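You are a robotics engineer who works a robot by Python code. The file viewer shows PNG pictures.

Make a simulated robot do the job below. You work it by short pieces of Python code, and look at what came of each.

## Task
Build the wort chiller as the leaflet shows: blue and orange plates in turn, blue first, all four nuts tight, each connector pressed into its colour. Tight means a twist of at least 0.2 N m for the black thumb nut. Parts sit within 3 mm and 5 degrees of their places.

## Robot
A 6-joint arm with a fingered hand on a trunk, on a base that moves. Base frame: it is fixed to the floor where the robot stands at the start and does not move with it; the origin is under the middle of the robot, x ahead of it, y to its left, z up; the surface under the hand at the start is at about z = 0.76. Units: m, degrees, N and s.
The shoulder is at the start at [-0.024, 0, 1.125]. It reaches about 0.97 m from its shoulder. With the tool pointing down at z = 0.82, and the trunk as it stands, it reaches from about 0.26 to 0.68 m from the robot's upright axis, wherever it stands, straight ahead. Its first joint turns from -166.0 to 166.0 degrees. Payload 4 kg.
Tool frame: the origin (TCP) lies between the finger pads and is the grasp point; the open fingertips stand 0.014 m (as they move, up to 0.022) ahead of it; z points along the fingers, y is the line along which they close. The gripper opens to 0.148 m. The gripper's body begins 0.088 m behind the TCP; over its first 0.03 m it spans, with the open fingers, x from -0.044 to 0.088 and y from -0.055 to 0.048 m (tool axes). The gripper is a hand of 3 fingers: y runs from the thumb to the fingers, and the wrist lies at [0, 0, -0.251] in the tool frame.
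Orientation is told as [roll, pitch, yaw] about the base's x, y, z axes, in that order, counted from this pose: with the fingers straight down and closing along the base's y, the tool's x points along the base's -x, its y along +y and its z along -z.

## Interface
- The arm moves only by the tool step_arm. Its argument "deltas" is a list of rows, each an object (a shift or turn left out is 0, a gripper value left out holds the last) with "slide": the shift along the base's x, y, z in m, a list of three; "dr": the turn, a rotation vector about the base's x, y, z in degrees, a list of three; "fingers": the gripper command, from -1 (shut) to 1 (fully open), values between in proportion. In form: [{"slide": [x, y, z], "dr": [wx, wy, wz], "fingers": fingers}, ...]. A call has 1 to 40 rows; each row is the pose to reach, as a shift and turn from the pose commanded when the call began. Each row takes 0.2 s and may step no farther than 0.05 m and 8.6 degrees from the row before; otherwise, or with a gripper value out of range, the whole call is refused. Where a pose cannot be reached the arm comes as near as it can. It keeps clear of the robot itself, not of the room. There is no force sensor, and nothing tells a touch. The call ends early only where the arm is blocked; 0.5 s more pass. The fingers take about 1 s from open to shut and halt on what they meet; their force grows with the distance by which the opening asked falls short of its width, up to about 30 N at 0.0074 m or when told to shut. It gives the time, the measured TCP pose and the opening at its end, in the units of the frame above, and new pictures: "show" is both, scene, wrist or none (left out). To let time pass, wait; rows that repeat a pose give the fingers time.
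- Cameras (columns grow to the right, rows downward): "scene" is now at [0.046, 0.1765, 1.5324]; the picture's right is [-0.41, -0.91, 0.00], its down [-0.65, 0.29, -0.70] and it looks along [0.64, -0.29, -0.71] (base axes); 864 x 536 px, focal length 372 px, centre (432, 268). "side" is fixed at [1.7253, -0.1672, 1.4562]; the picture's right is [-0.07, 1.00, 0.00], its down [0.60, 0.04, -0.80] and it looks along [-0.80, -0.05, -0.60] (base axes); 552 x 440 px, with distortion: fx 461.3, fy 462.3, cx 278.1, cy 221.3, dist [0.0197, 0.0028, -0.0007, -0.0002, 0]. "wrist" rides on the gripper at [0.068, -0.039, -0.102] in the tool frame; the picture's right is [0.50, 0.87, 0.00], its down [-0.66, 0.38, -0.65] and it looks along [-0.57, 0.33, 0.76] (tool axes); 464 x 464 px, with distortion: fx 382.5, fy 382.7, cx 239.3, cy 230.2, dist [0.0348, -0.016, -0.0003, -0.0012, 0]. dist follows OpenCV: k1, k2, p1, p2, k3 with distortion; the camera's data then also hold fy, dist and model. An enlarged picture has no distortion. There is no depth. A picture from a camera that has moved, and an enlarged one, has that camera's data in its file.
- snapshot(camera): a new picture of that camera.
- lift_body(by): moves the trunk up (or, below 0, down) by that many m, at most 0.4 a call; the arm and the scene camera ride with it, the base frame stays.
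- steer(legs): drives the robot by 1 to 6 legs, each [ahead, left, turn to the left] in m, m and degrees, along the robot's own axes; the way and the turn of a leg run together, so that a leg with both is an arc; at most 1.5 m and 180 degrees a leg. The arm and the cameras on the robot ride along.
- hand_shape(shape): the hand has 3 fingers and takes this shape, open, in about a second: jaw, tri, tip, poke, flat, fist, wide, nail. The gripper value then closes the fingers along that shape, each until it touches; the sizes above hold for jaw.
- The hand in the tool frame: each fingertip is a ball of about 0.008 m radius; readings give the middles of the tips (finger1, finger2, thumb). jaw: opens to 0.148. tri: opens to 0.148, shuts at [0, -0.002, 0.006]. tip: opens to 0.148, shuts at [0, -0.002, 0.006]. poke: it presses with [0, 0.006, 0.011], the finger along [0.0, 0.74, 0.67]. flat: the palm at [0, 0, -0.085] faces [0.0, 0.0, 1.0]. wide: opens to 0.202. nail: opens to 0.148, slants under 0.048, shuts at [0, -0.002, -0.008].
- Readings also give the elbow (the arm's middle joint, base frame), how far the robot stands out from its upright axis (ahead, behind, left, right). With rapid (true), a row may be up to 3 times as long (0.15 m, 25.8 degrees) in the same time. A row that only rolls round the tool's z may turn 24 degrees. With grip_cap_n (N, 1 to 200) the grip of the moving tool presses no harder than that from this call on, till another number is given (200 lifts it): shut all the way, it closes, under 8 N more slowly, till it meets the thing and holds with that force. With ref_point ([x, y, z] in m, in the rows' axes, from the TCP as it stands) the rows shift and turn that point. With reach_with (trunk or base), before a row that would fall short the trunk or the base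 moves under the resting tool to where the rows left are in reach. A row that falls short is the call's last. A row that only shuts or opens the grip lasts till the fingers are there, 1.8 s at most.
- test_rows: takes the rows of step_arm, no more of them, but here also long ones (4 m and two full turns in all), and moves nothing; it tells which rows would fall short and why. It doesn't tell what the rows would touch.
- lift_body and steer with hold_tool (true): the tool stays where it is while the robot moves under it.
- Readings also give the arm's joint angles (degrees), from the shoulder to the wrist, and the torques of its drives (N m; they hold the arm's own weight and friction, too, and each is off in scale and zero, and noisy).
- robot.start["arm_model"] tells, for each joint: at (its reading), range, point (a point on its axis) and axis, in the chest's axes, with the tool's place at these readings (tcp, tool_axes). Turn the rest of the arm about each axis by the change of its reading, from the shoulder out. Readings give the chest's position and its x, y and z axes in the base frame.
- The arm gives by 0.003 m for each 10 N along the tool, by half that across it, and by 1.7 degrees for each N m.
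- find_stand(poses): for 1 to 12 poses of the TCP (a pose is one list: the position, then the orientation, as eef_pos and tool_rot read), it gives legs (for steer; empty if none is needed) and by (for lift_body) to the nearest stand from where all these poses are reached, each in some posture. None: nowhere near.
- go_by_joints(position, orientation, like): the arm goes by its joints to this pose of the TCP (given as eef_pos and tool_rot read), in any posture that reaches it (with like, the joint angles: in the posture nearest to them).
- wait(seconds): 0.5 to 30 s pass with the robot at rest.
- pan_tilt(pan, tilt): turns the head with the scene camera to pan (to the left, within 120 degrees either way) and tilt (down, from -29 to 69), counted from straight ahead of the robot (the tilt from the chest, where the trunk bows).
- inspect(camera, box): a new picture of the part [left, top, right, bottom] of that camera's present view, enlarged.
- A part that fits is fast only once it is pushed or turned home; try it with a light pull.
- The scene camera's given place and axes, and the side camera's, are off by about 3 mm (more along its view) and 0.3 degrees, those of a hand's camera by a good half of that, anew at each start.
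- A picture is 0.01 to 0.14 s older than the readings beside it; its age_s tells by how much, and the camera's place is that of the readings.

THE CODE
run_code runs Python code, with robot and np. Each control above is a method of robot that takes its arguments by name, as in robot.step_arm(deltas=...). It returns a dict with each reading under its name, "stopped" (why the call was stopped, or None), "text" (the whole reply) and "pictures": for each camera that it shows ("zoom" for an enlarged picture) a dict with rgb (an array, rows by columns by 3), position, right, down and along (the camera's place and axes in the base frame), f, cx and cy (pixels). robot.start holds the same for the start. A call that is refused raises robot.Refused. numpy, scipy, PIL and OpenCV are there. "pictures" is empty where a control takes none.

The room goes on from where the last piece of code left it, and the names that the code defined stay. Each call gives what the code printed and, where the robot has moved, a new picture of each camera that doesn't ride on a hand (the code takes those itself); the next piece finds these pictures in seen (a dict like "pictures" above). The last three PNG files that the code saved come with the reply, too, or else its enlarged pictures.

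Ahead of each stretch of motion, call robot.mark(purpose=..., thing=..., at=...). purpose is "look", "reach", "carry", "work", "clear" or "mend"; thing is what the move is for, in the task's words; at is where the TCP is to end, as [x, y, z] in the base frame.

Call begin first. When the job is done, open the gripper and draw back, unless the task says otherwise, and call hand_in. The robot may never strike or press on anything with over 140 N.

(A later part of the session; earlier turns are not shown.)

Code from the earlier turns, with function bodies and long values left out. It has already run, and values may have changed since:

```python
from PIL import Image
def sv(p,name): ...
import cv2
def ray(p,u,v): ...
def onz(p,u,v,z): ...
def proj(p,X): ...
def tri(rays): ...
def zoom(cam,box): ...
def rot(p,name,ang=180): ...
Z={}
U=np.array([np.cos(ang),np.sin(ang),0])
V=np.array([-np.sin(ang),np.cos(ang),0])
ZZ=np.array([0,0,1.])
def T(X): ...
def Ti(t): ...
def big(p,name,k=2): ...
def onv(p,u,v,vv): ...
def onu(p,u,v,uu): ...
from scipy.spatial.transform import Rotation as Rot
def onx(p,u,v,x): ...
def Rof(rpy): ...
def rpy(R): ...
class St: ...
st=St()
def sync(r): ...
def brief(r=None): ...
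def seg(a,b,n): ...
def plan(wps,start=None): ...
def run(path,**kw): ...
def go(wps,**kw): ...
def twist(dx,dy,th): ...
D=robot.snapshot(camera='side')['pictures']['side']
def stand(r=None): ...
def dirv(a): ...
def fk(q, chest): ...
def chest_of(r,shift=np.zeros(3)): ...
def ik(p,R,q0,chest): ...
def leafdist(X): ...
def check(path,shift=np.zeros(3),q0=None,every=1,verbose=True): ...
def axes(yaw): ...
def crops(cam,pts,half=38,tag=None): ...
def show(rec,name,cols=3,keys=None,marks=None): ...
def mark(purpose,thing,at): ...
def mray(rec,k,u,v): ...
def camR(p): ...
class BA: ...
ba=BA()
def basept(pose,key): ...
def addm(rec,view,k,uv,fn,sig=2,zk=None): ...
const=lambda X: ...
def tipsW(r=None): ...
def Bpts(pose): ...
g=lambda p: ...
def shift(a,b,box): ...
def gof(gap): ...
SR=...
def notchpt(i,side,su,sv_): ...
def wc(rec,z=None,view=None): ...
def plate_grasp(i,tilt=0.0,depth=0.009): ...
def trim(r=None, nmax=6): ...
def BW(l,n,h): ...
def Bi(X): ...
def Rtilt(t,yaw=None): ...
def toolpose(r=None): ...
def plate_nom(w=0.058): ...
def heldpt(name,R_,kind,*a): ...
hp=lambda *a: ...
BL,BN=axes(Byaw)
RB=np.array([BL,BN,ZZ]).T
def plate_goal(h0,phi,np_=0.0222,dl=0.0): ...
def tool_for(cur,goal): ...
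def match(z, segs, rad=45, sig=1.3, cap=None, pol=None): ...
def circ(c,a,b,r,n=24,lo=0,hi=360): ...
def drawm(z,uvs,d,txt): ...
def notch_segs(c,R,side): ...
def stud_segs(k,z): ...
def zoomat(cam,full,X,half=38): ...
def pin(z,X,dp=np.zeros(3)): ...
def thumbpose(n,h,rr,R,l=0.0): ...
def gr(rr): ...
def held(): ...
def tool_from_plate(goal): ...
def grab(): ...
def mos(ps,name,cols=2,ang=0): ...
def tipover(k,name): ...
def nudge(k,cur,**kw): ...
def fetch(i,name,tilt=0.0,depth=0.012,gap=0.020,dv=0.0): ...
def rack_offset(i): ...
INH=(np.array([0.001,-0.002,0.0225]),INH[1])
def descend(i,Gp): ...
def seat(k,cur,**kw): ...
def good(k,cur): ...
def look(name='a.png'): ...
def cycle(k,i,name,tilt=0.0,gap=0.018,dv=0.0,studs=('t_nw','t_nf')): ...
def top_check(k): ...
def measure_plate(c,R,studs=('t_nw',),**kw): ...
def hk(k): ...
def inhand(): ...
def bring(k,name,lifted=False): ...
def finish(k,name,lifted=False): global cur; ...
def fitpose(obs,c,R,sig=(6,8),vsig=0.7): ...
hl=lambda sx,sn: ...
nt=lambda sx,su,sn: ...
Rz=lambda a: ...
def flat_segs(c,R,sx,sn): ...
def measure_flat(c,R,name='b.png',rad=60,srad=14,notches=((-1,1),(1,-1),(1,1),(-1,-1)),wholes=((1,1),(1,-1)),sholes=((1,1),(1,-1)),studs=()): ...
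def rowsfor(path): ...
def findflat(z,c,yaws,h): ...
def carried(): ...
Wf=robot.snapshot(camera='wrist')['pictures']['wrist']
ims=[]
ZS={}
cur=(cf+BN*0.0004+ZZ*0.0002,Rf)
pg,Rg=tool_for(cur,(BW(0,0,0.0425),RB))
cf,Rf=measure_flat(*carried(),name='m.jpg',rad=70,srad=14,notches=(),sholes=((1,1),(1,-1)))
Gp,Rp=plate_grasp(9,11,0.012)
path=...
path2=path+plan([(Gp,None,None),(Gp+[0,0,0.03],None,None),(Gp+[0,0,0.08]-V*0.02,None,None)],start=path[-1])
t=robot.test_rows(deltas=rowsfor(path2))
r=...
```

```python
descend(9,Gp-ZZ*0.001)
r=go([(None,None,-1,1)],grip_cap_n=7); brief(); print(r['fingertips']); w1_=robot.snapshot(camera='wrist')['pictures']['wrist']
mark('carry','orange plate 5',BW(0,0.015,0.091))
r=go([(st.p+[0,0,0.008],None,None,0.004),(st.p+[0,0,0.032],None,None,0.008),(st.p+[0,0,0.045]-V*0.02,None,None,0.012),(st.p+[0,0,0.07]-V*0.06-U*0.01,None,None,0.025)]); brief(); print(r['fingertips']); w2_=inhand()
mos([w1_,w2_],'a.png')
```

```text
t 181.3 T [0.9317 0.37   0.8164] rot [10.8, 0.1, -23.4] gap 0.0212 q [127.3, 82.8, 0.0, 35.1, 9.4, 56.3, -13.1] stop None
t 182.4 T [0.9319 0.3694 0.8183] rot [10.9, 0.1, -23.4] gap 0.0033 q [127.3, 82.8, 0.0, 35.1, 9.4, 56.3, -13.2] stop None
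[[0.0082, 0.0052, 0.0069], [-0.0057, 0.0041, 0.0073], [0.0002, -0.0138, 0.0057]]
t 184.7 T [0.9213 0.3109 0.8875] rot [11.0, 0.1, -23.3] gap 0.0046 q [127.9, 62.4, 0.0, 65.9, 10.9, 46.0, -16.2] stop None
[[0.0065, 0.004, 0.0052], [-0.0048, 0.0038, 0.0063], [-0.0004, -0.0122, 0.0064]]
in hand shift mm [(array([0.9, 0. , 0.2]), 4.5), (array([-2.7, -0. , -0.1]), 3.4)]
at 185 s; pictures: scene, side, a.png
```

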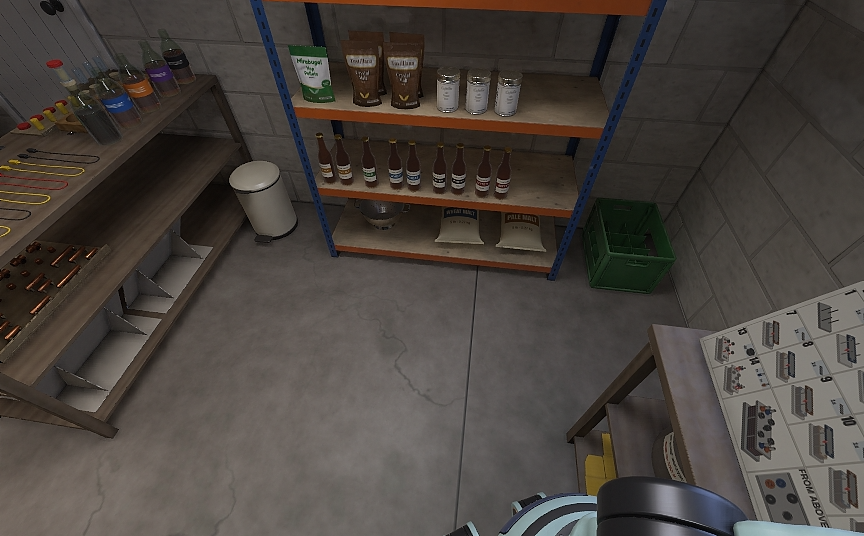

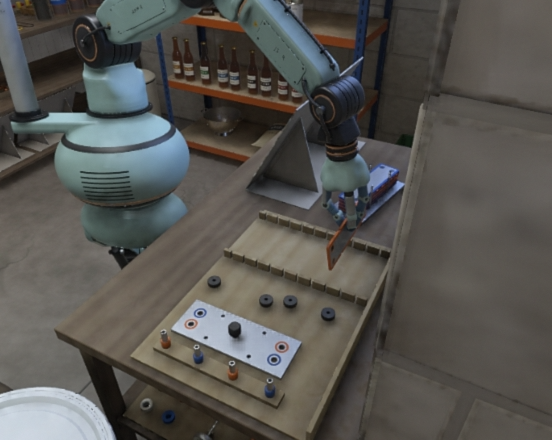

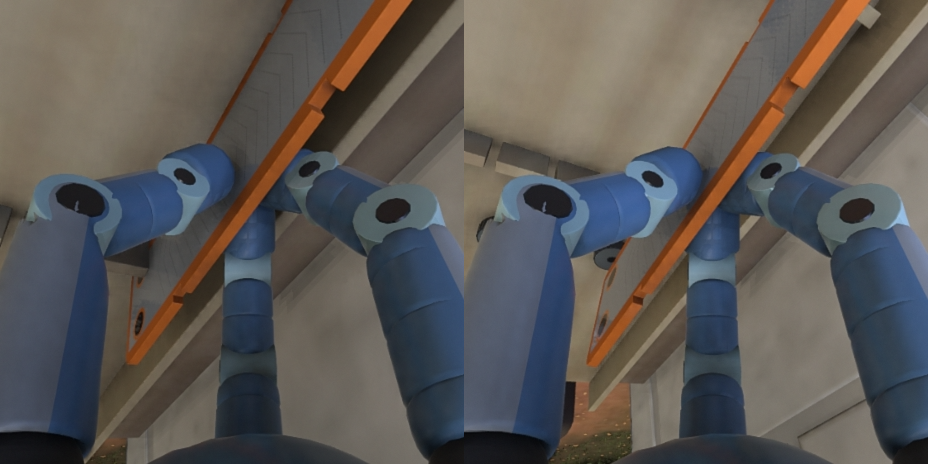

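```python
INH=(np.array([0.001,-0.0035,0.021]),INH[1])
finish(9,'orange plate 5',True)
```

```text
t 187.4 T [0.644  0.2824 0.8746] rot [12.1, 0.2, -35.6] gap 0.0046 q [101.8, 57.8, 0.0, 71.7, 2.6, 41.3, 27.4] stop None
err [-1.6323 -1.007   0.9578] [[0.0065, 0.004, 0.0052], [-0.005, 0.0039, 0.0064], [-0.0004, -0.0122, 0.0064]]
foot mm [-0.4043 13.7646 46.1518] centre l -0.3 angles [11.0194  0.2158 -0.0254] view [-0.3047  1.2474 -0.4626] res {'n-1': 0.2, 'n1': 0.5, 'h11': 0.6, 'h1-1': 0.1, 'h-11': 0.2, 'h-1-1': 0.3}
foot mm [-0.4111 13.6877 46.1046] centre l -0.3 angles [10.9765  0.2308 -0.0457] view [-0.3457  1.116  -0.4549] res {'n-1': 0.2, 'n1': 0.5, 'h11': 0.6, 'h1-1': 0.2, 'h-11': 0.1, 'h-1-1': 0.3}
in tool [ 0.0013 -0.005   0.0242]
t 188.0 T [0.6476 0.2911 0.869 ] rot [12.2, -0.3, -35.5] gap 0.0046 q [102.0, 59.6, 0.0, 69.1, 1.9, 42.4, 27.6] stop None
foot mm [ 0.1126 22.3188 41.1778] centre l 0.05 angles [11.0874 -0.1261  0.0227] view [-0.5817  0.9496  0.3083] res {'n-1': 0.2, 'n1': 0.1, 'h11': 0.3, 'h1-1': 0.4, 'h-11': 0.6, 'h-1-1': 0.1}
t 190.3 T [0.6395 0.2562 0.8529] rot [12.4, -0.2, -35.5] gap 0.0338 q [100.1, 56.4, 0.0, 78.7, 1.7, 35.7, 29.6] stop None
top holes (n,h) mm [array([-0.4, 45.1]), array([-0.4, 45.1])]
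at 190 s; pictures: scene, side, a.png
```

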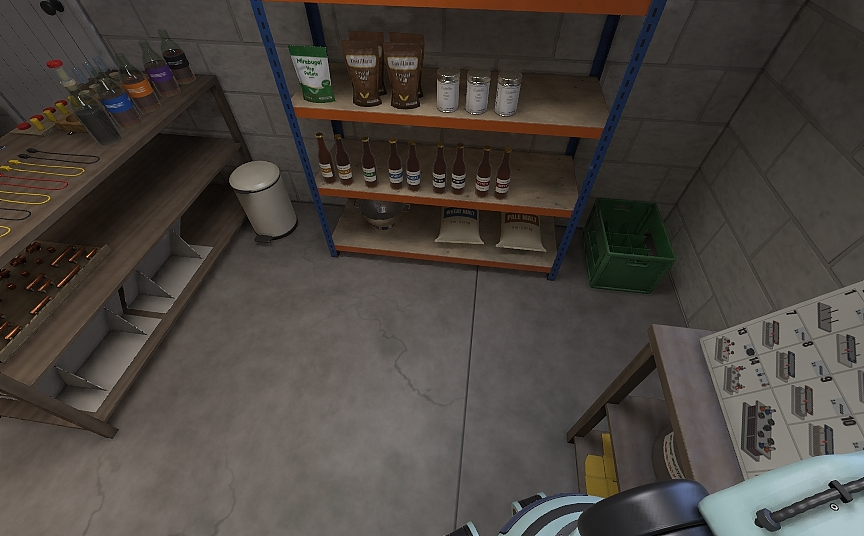

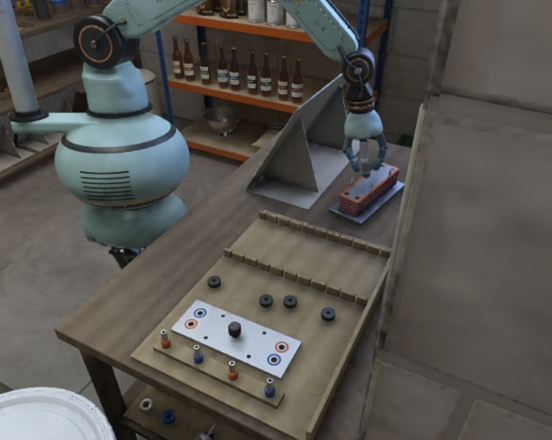

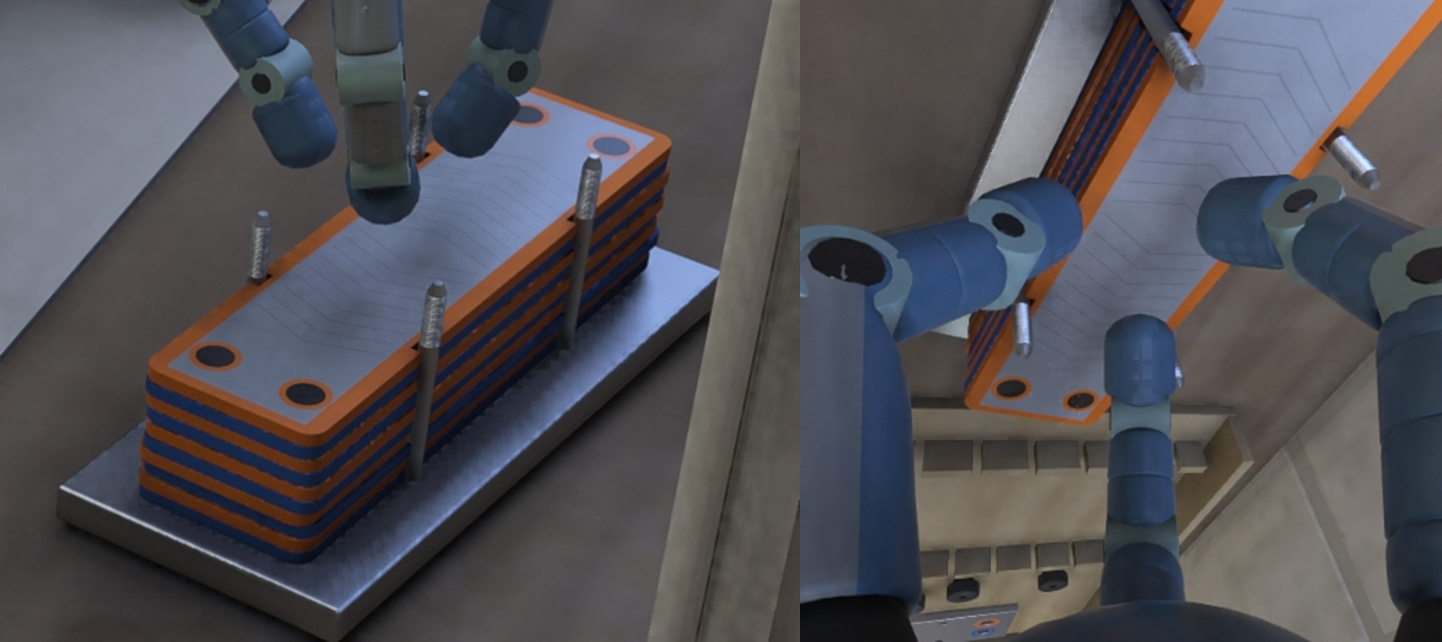

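```python
zc=ba.corr(ba.par,'side',None,D,Z['d_cover']); zr=ba.corr(ba.par,'scene','SR',SR['full'],SR['z']['cover'])
m={'h_far_hi':((666,524),(470,721)),'h_near_hi':((777,357),(368,750)),'h_far_lo':((361,391),(587,847)),'h_near_lo':((483,237),(481,879)),
'p_blue_hi':((847,548),(396,671)),'p_or_hi':((901,459),(343,686)),'p_blue_lo':((320,216),(566,937)),'c_far_hi':((895,679),(413,627)),'c_near_lo':((297,120),(549,996)),
'knob':((566,307),(489,762)),'con3':((817,693),(497,552)),'con2':((547,571),(585,640)),'nut1':((790,117),(283,826))}
CV={}
for k,(a,b) in m.items():
    X,e=tri([ray(zc,a[0]/2,a[1]/2),ray(zr,b[0],b[1]-536)]); CV[k]=X; print(k,T(X),np.round(e,4))
zt=np.mean([CV[k][2] for k in CV if k[0] in 'hp'])
for k,uv in dict(c1=(297,120),c2=(1043,423),c3=(895,679),c4=(112,331),po=(255,294)).items(): print(k,T(onz(zc,uv[0]/2,uv[1]/2,zt)))
print('bottom',T(onu(zc,896/2,692/2,T(onz(zc,895/2,679/2,zt))[0])))
kz=CV['knob'][2]; print('knob dia',np.linalg.norm(onz(zc,519/2,330/2,kz-0.008)-onz(zc,615/2,330/2,kz-0.008)))
nz=CV['nut1'][2]; print('nut dia',np.linalg.norm(onz(zc,741/2,125/2,nz)-onz(zc,840/2,125/2,nz)))
Df=robot.snapshot(camera='side')['pictures']['side']; qD=ba.corr(ba.par,'side',None,Df,Df)
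NUT=[onz(qD,*uv,nz) for uv in ((213.5,280),(266,299),(290,300),(328,312))]; print([T(x) for x in NUT])
CON=[onz(zc,uv[0]/2,uv[1]/2,CV['con2'][2]) for uv in ((59,349),(295,456),(547,571),(817,693))]; print([T(x) for x in CON])
mos([zoomat('side',Df,CV['knob']-ZZ*0.012,half=18),zoomat('side',Df,CON[1]-ZZ*0.015,half=18),zoomat('side',Df,NUT[1],half=18)],'a.png',cols=3)
```

```text
h_far_hi [1.2264 0.2453 0.7752] [0.0003 0.0003]
h_near_hi [1.1682 0.245  0.7752] [0.0003 0.0003]
h_far_lo [1.2267 0.155  0.7754] [0.0003 0.0003]
h_near_lo [1.1686 0.1549 0.7753] [0.0002 0.0002]
p_blue_hi [1.2128 0.2884 0.7756] [0. 0.]
p_or_hi [1.1824 0.2882 0.7751] [0.0002 0.0002]
p_blue_lo [1.1827 0.1117 0.7758] [0.0003 0.0003]
c_far_hi [1.2403 0.3148 0.7749] [0.0006 0.0006]
c_near_lo [1.1554 0.0856 0.775 ] [0.0008 0.0008]
knob [1.1957 0.1996 0.7995] [0.0006 0.0006]
con3 [1.2749 0.3133 0.8142] [0. 0.]
con2 [1.2747 0.2432 0.8144] [0.0002 0.0002]
nut1 [1.0972 0.2106 0.7813] [0.0001 0.0001]
c1 [1.1561 0.0852 0.7753]
c2 [1.1563 0.3154 0.7753]
c3 [1.2402 0.3154 0.7753]
c4 [1.2402 0.0854 0.7753]
po [1.2129 0.1115 0.7753]
bottom [1.2402 0.3157 0.7703]
knob dia 0.024591291059651996
nut dia 0.027475296347926868
[array([1.0997, 0.0882, 0.7813]), array([1.0973, 0.2106, 0.7813]), array([1.0781, 0.2542, 0.7813]), array([1.0729, 0.3329, 0.7813])]
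[array([1.2743, 0.1022, 0.8144]), array([1.2745, 0.1726, 0.8144]), array([1.2749, 0.243 , 0.8144]), array([1.275 , 0.3134, 0.8144])]
at 190 s; pictures: a.png
```

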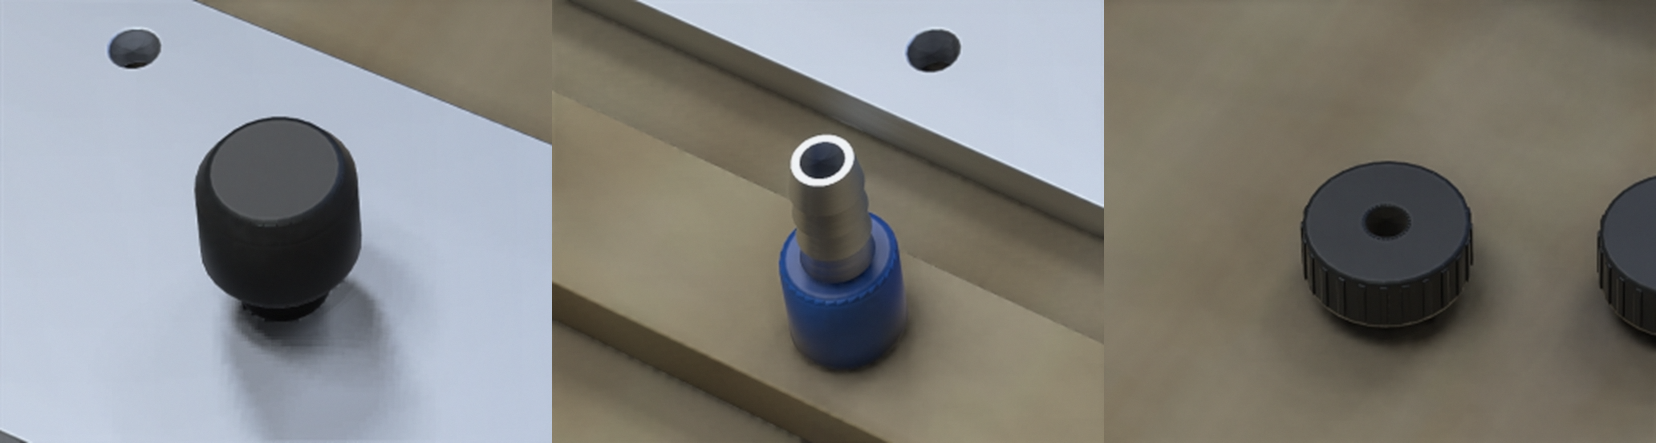

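```python
CZ=0.7753; cc0=Ti((1.1975,0.200,CZ)); Rc0=Rz(-113.0)
mark('reach','cover plate',cc0+ZZ*0.016)
path=plan([(st.p+[0,0,0.03]+BN*0.004,None,None,0.03),(Ti((0.78,0.27,0.89)),Rtilt(4,-48),gof(0.05),0.045),(Ti((1.0,0.235,0.89)),Rof([0,0,-85]),None,0.048),(Ti((1.17,0.205,0.865)),Rof([0,0,-113]),None,0.045),(cc0+ZZ*0.06,None,None,0.02)])
t=robot.test_rows(deltas=rowsfor(path+plan([(cc0+ZZ*0.015,None,None)],start=path[-1]))); print(t['text'][:200]); check(path,every=4)
r=run(path); brief(); print('err',T(trim()[0])*1e3)
CH={'a':(-1,-1),'b':(-1,1),'c':(1,-1),'d':(1,1)}
def cover_feats(c,R):
    F_={}
    for k,(sx,sn) in CH.items():
        F_['h'+k]=(np.array([sx*0.0451,sn*0.029,0]),[0.0037])
        F_['p'+k]=(np.array([sx*0.0883,sn*0.015,0]),[0.0058,0.0088,0.0125])
    return F_
Wf=robot.snapshot(camera='wrist')['pictures']['wrist']; qW=ba.corr(ba.par,'wrist',None,Wf,Wf)
im=cv2.resize(Wf['rgb'],(928,928),interpolation=cv2.INTER_CUBIC)
for k,(X,rs) in cover_feats(cc0,Rc0).items():
    for rr in rs: cv2.polylines(im,[np.int32((proj(qW,circ(cc0+Rc0@X,Rc0[:,0],Rc0[:,1],rr))*2+0.5)*8)],False,(0,255,0),1,cv2.LINE_AA,3)
Image.fromarray(im).save('a.png')
```

```text
every row is in reach
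fingertips at the last pose, as now bent (base frame): [[1.199, -0.269, 0.784], [1.183, -0.308, 0.784], [1.157, -0.274, 0.784]]
0 [0.6402 0.2577 0.867 ] [101.  55.  78.   2.  38.  29.] err 0.0000 forearm 0.065 hand 0.057
4 [0.7452 0.2674 0.888 ] [111.  56.  74.   6.  47.  25.] err 0.0000 forearm 0.104 hand 0.090
8 [0.912 0.249 0.89 ] [127.  58.  73.   7.  52.  34.] err 0.0000 forearm 0.156 hand 0.145
12 [1.085  0.22   0.8775] [143.  66.  63.   5.  58.  48.] err 0.0000 forearm 0.259 hand 0.278
16 [1.1883 0.2017 0.8452] [151.  76.  47.   4.  63.  55.] err 0.0000 forearm 0.301 hand 0.375
17 [1.1975 0.2    0.8353] [152.  78.  45.   4.  63.  54.] err 0.0000 forearm 0.301 hand 0.385
t 194.3 T [1.1978 0.1995 0.8351] rot [0.1, -0.1, -112.7] gap 0.0489 q [151.7, 78.1, 0.0, 45.4, 3.8, 63.2, 54.0] stop None
err [ 0.2799 -0.5335 -0.2   ]
at 194 s; pictures: scene, side, a.png
```

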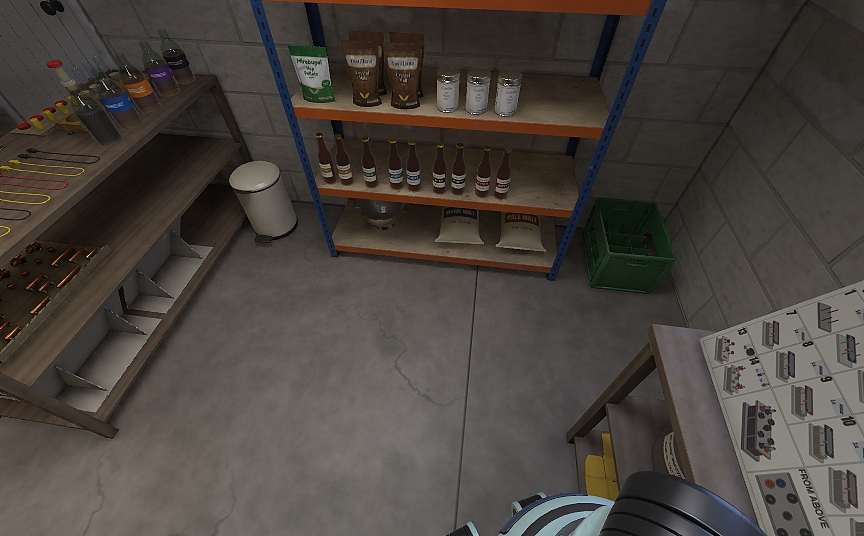

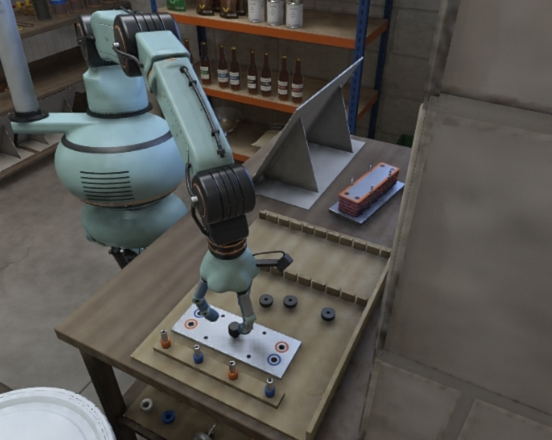

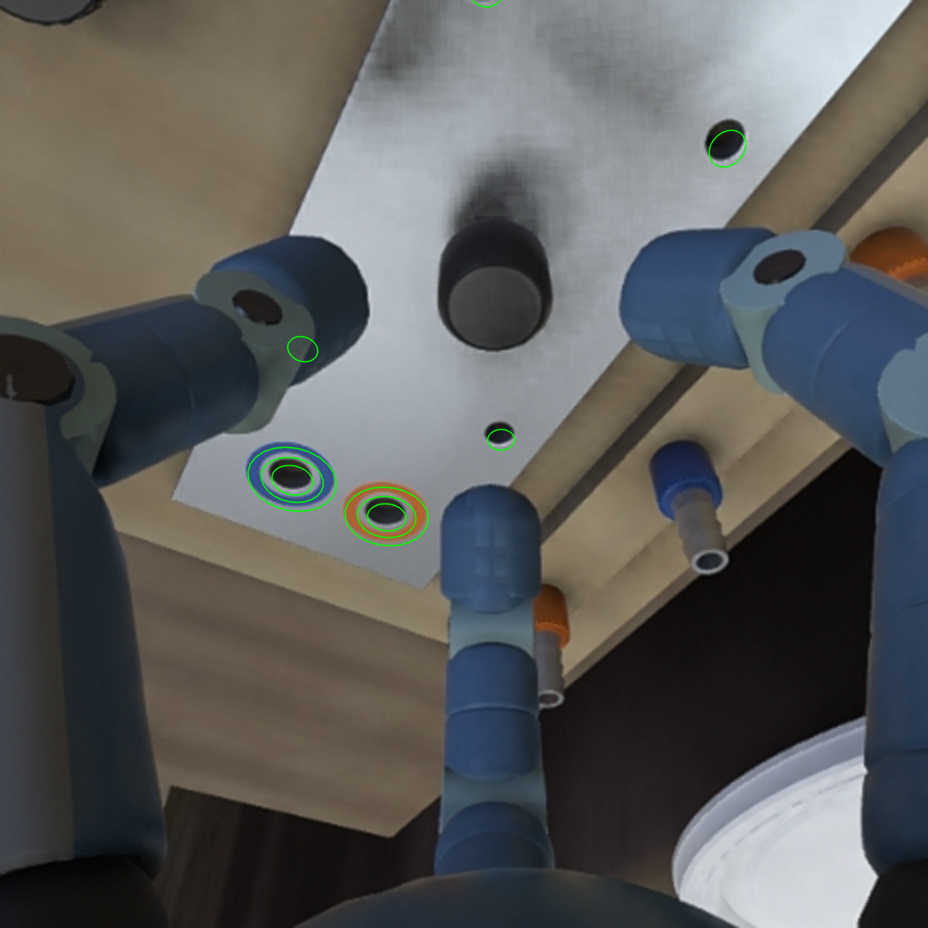

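```python
import inspect as _i
print(CH)
wf=robot.snapshot(camera='wrist')['pictures']['wrist']; sf=robot.snapshot(camera='side')['pictures']['side']
wq=ba.corr(ba.par,'wrist',None,wf,wf)
cc0=Ti((1.1975,0.200,0.7753)); Rc0=Rz(-113)
im=cv2.resize(wf['rgb'],None,fx=2,fy=2,interpolation=cv2.INTER_CUBIC)
for k,(X,rs) in cover_feats(cc0,Rc0).items():
    for r_ in rs:
        uv=proj(wq,circ(cc0+Rc0@X,Rc0[:,0],Rc0[:,1],r_))*2+0.5
        cv2.polylines(im,[np.int32(np.round(uv*8))],False,(0,255,0),1,cv2.LINE_AA,3)
Image.fromarray(im).save('a.png'); big(sf,'b.png',2)
print(st.r.keys())
```

```text
{'a': (-1, -1), 'b': (-1, 1), 'c': (1, -1), 'd': (1, 1)}
dict_keys(['stopped', 'text', 'time', 'eef_pos', 'tool_rot', 'finger_gap', 'shape', 'fingertips', 'joint angles', 'joint torques', 'elbow', "joints allow a turn about the tool's z of", 'trunk travel left (down, up)', 'robot x, y, heading', 'stands out', 'chest position', 'chest axes', 'head pan, tilt', 'pictures'])
at 194 s; pictures: a.png, b.png
```

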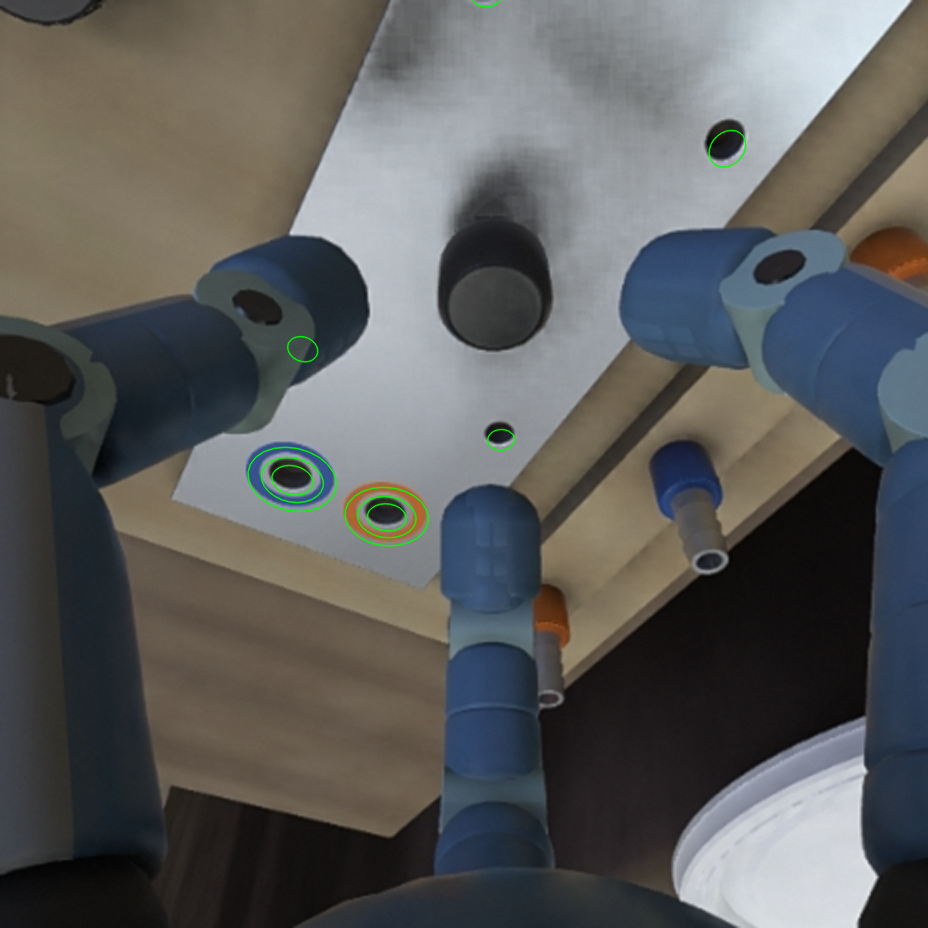

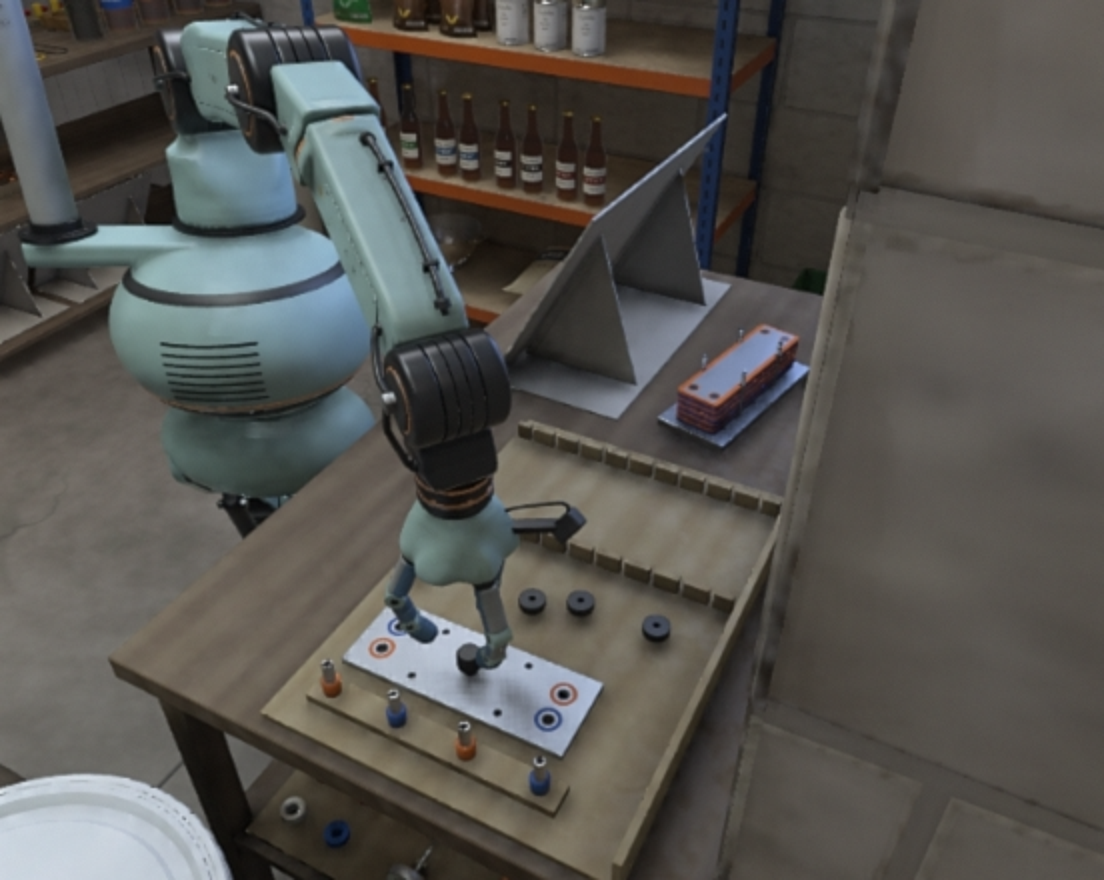

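```python
def cover_obs(c,R,cams=('wrist','side'),skip=(),halfs={'wrist':38,'side':20},rad=40,minq=1.5):
    obs=[]; ims=[]
    for cam in cams:
        full=robot.snapshot(camera=cam)['pictures'][cam]
        for k,(X,rs) in cover_feats(c,R).items():
            if (cam[0]+k) in skip: continue
            Xw=c+R@X; z=zoomat(cam,full,Xw,halfs[cam])
            if z is None: continue
            rr=rs if k[0]=='h' else [0.0058,0.0091,0.0125]
            d,q_,uvs=match(z,[circ(Xw,R[:,0],R[:,1],r_) for r_ in rr],rad=rad)
            ims.append(drawm(z,uvs,d,f'{cam[0]}{k} {np.round(d,1)} q{q_:.1f}'))
            if q_>minq: obs.append((cam[0],z,X,pin(z,Xw)+d,2.0 if cam=='wrist' else 3.0,cam[0]+k))
    return obs,ims
def tile(ims,name,cols=5,s=360):
    rows=(len(ims)+cols-1)//cols; M=Image.new('RGB',(cols*s,rows*s))
    for i,im in enumerate(ims):
        I=Image.fromarray(im); k=s/max(I.size); M.paste(I.resize((int(I.width*k),int(I.height*k)),Image.LANCZOS),((i%cols)*s,(i//cols)*s))
    M.save(name)
obs,ims=cover_obs(cc0,Rc0)
tile(ims,'a.png')
print([(o[5],o[1]['rgb'].shape) for o in obs])
```

```text
[('whb', (464, 464, 3)), ('whc', (464, 464, 3)), ('wpc', (464, 464, 3)), ('whd', (464, 464, 3)), ('wpd', (464, 464, 3)), ('sha', (443, 552, 3)), ('spa', (443, 552, 3)), ('shb', (443, 552, 3)), ('spb', (443, 552, 3)), ('shc', (443, 552, 3)), ('spc', (443, 552, 3)), ('shd', (443, 552, 3)), ('spd', (443, 552, 3))]
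at 194 s; pictures: a.png
```

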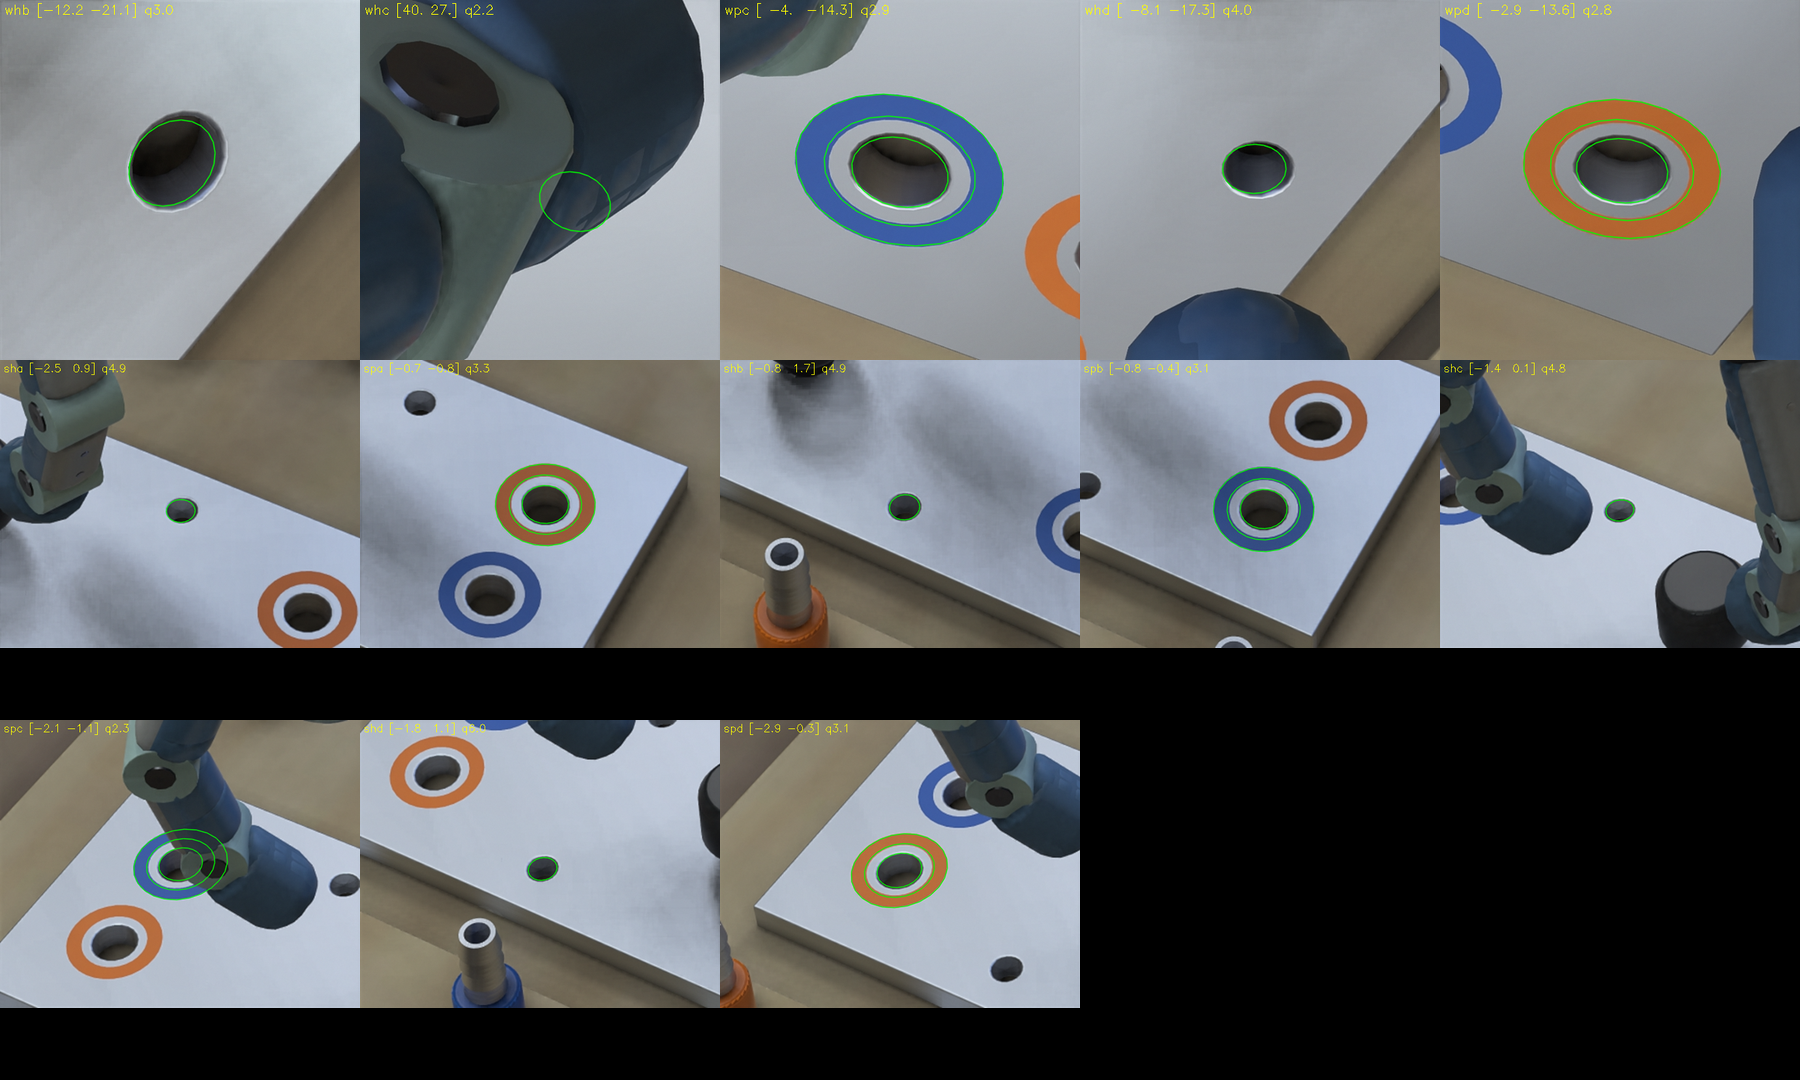

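```python
def cover_feats(c,R):
    F_={}
    for k,(sx,sn) in CH.items():
        F_['h'+k]=(np.array([sx*0.0451,sn*0.029,0]),[0.0042])
        F_['p'+k]=(np.array([sx*0.0883,sn*0.015,0]),[0.0087,0.0125])
    return F_
def cover_obs(c,R,cams=('wrist','side'),skip=(),halfs={'wrist':38,'side':20},rad=40,minq=1.5):
    obs=[]; ims=[]
    for cam in cams:
        full=robot.snapshot(camera=cam)['pictures'][cam]
        for k,(X,rs) in cover_feats(c,R).items():
            if (cam[0]+k) in skip: continue
            Xw=c+R@X; z=zoomat(cam,full,Xw,halfs[cam])
            if z is None: continue
            d,q_,uvs=match(z,[circ(Xw,R[:,0],R[:,1],r_) for r_ in rs],rad=rad)
            ims.append(drawm(z,uvs,d,f'{cam[0]}{k} {np.round(d,1)} q{q_:.1f}'))
            if q_>minq: obs.append((cam[0],z,X,pin(z,Xw)+d,2.0 if cam=='wrist' else 2.0,cam[0]+k))
    return obs,ims
obs,ims=cover_obs(cc0,Rc0,skip=('whc',))
cc1,Rc1,dp,res=fitpose(obs,cc0,Rc0,vsig=1.5)
print(T(cc1),Rot.from_matrix(Rc1).as_euler('xyz',degrees=True),dp*1e3,res)
# knob
wf=robot.snapshot(camera='wrist')['pictures']['wrist']; sf=robot.snapshot(camera='side')['pictures']['side']
zs=[zoomat('wrist',wf,cc1+ZZ*0.015,60),zoomat('side',sf,cc1+ZZ*0.015,20)]
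out=[]
for z,dd in zip(zs,[dp,np.zeros(3)]):
    im=z['rgb'].copy()
    for h_,r_ in [(0,0.0065),(0.008,0.012),(0.024,0.012),(0.026,0.0095)]:
        uv=proj(z,circ(cc1+ZZ*h_-dd,Rc1[:,0],Rc1[:,1],r_)); cv2.polylines(im,[np.int32(np.round(uv*8))],False,(0,255,0),1,cv2.LINE_AA,3)
    out+=[z['rgb'],im]
tile(out,'a.png',4,470)
print('tool',T(st.p),T(st.r['eef_pos']))
```

```text
[1.1977 0.1998 0.7754] [  -0.2298   -0.0929 -112.9143] [ 0.6112 -1.4351  0.9015] {'whb': 0.2, 'wpc': 0.3, 'whd': 0.5, 'wpd': 0.4, 'sha': 0.5, 'spa': 0.4, 'shb': 0.5, 'spb': 0.5, 'shc': 0.5, 'spc': 0.5, 'shd': 0.5, 'spd': 0.7}
tool [1.1975 0.1999 0.8353] [1.1978 0.1995 0.8351]
at 194 s; pictures: a.png
```

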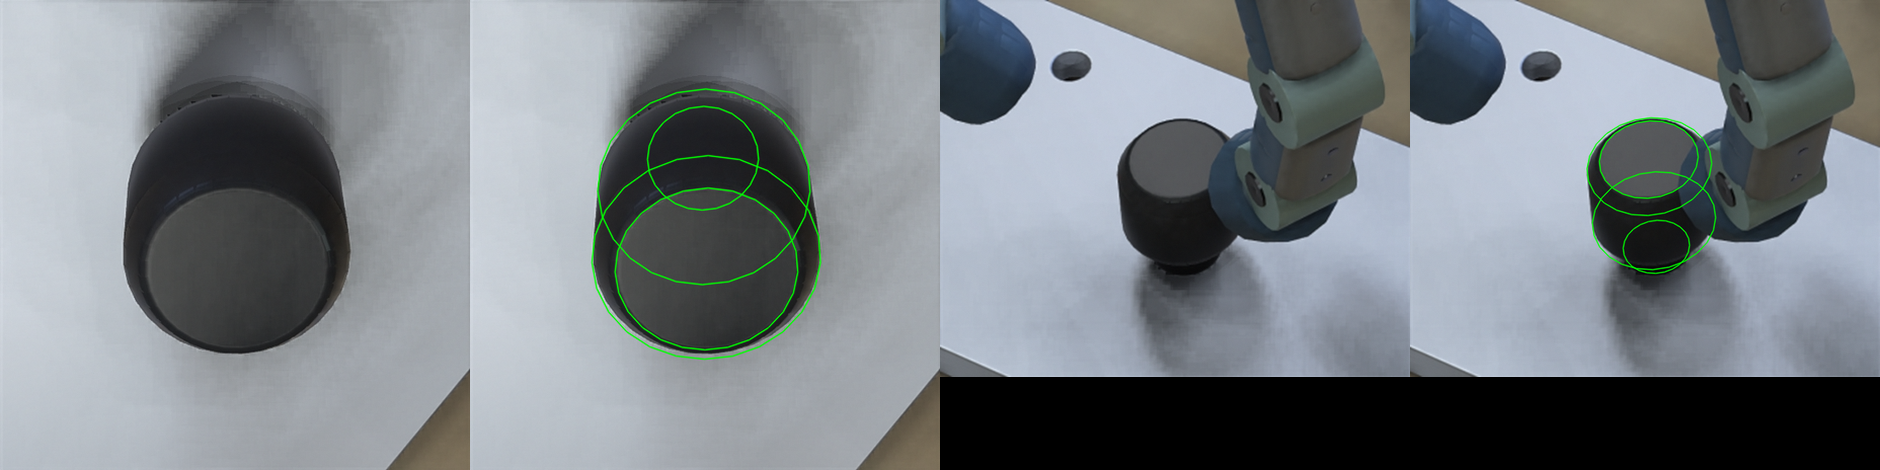

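```python
print(st.r['fingertips'],st.r['joint torques'])
pg=cc1-0.6*dp; pg[2]=0.7914
mark('reach','cover plate',pg)
r=go([(pg+ZZ*0.012,None,gr(0.027),0.02),(pg,None,None,2)]); brief(r); print(r['joint torques'])
r=go([(None,None,-1,1)],grip_cap_n=200); brief(r); print(r['fingertips'],r['joint torques'])
w=robot.snapshot(camera='wrist')['pictures']['wrist']; sf=robot.snapshot(camera='side')['pictures']['side']
tile([w['rgb'],zoomat('side',sf,cc1+ZZ*0.015,35)['rgb']],'a.png',2,800)
```

```text
[[0.0287, 0.016, 0.0053], [-0.0282, 0.0157, 0.0067], [0.0003, -0.0327, 0.0053]] [1.23, -28.06, 0.13, -6.29, 0.02, -0.07, 0.08]
t 195.5 T [1.1951 0.1999 0.7919] rot [0.2, -0.1, -112.7] gap 0.0385 q [151.4, 82.9, 0.0, 43.0, 3.9, 60.8, 54.0] stop None
[1.81, -27.99, -0.05, -6.32, 0.06, -0.13, 0.06]
t 196.2 T [1.1952 0.1999 0.7924] rot [0.2, -0.1, -112.7] gap 0.0197 q [151.4, 82.9, 0.0, 43.1, 3.9, 60.7, 54.0] stop None
[[0.0181, 0.0102, 0.0062], [-0.0163, 0.0085, 0.0063], [-0.0004, -0.0175, 0.0057]] [1.69, -27.01, 0.5, -5.42, -0.01, 0.08, 0.03]
at 196 s; pictures: scene, side, a.png
```

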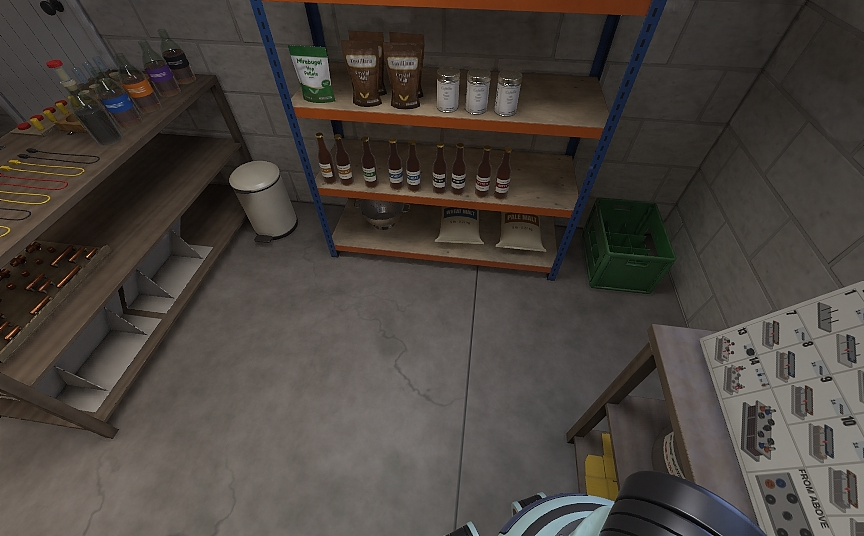

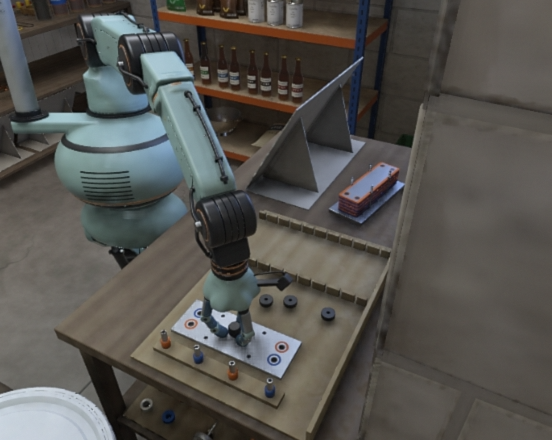

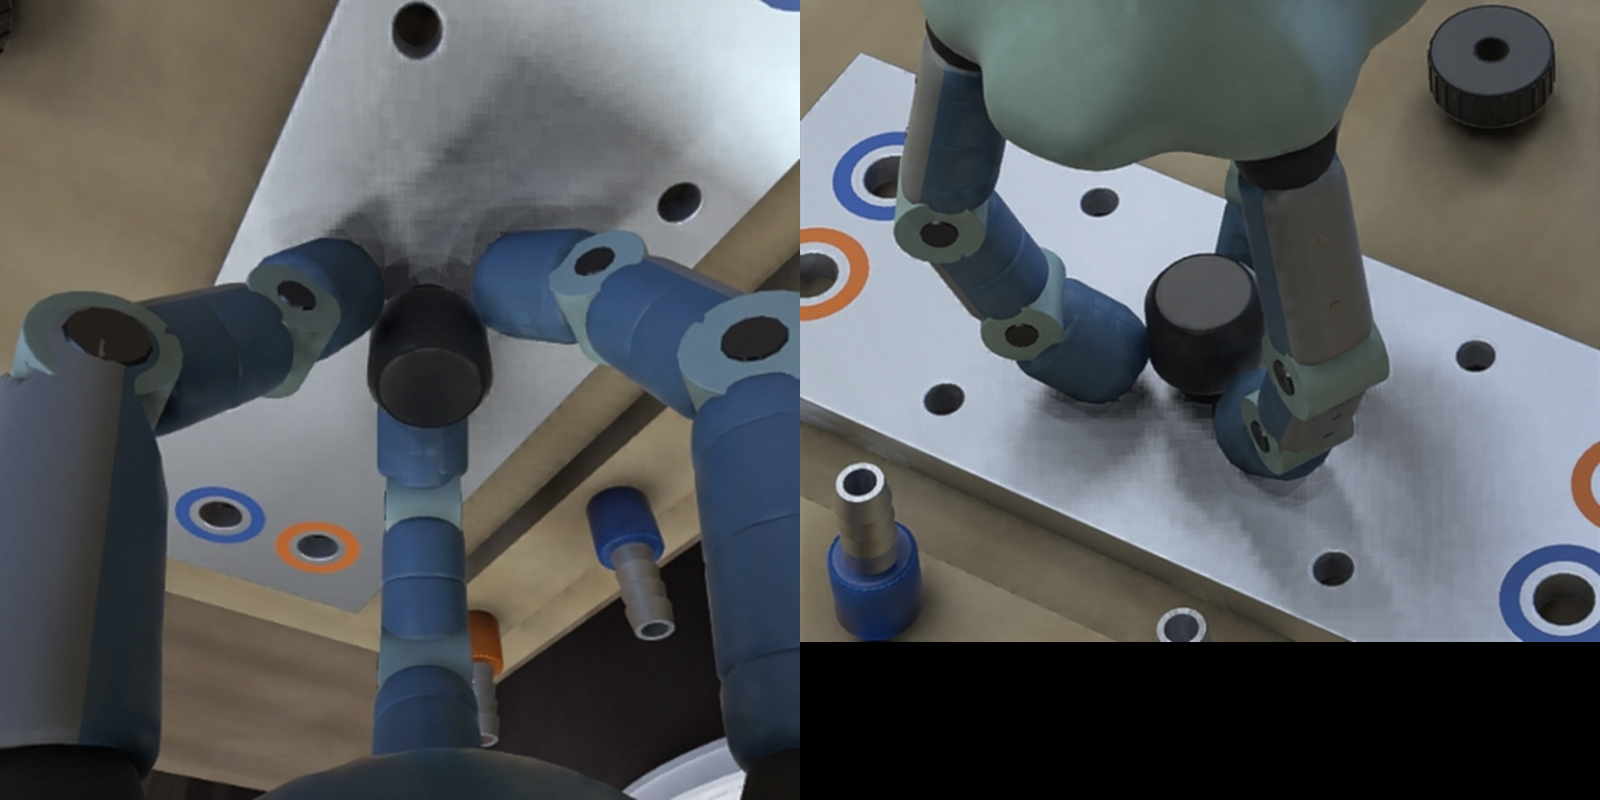

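```python
hov=BW(0,0,0); hov[2]=0.878
mark('carry','cover plate',np.array([hov[0],hov[1],0.843]))
p0=st.p.copy()
r=go([(p0+ZZ*0.012,None,None,1),(p0+ZZ*0.07,None,None,2)]); brief(r); print(r['fingertips'],r['joint torques'])
cE=cc1+(st.p-p0)
obs,ims=cover_obs(cE,Rc1,rad=50)
tile(ims,'a.png')
cc2,Rc2,dp2,res=fitpose(obs,cE,Rc1,vsig=1.5)
print(T(cc2),T(cE),Rot.from_matrix(Rc2).as_euler('xyz',degrees=True),dp2*1e3,res)
```

```text
t 197.3 T [1.1979 0.2002 0.8634] rot [0.2, -0.1, -112.7] gap 0.0173 q [151.8, 75.9, 0.0, 45.4, 3.7, 65.5, 54.0] stop None
[[0.0151, 0.0097, 0.0045], [-0.0142, 0.009, 0.0065], [0.0003, -0.0146, 0.0047]] [1.53, -31.75, 0.22, -8.02, 0.04, -0.06, 0.07]
[1.199  0.201  0.8482] [1.1977 0.1998 0.8454] [  -2.0804    0.1046 -112.8978] [ 0.5983 -1.7216  0.0605] {'wha': 2.7, 'whb': 2.4, 'whc': 15.0, 'wpc': 1.3, 'whd': 7.5, 'wpd': 1.6, 'sha': 0.9, 'spa': 0.5, 'shb': 0.4, 'spb': 1.1, 'shc': 1.0, 'spc': 0.5, 'shd': 0.4, 'spd': 0.7}
at 197 s; pictures: scene, side, a.png
```

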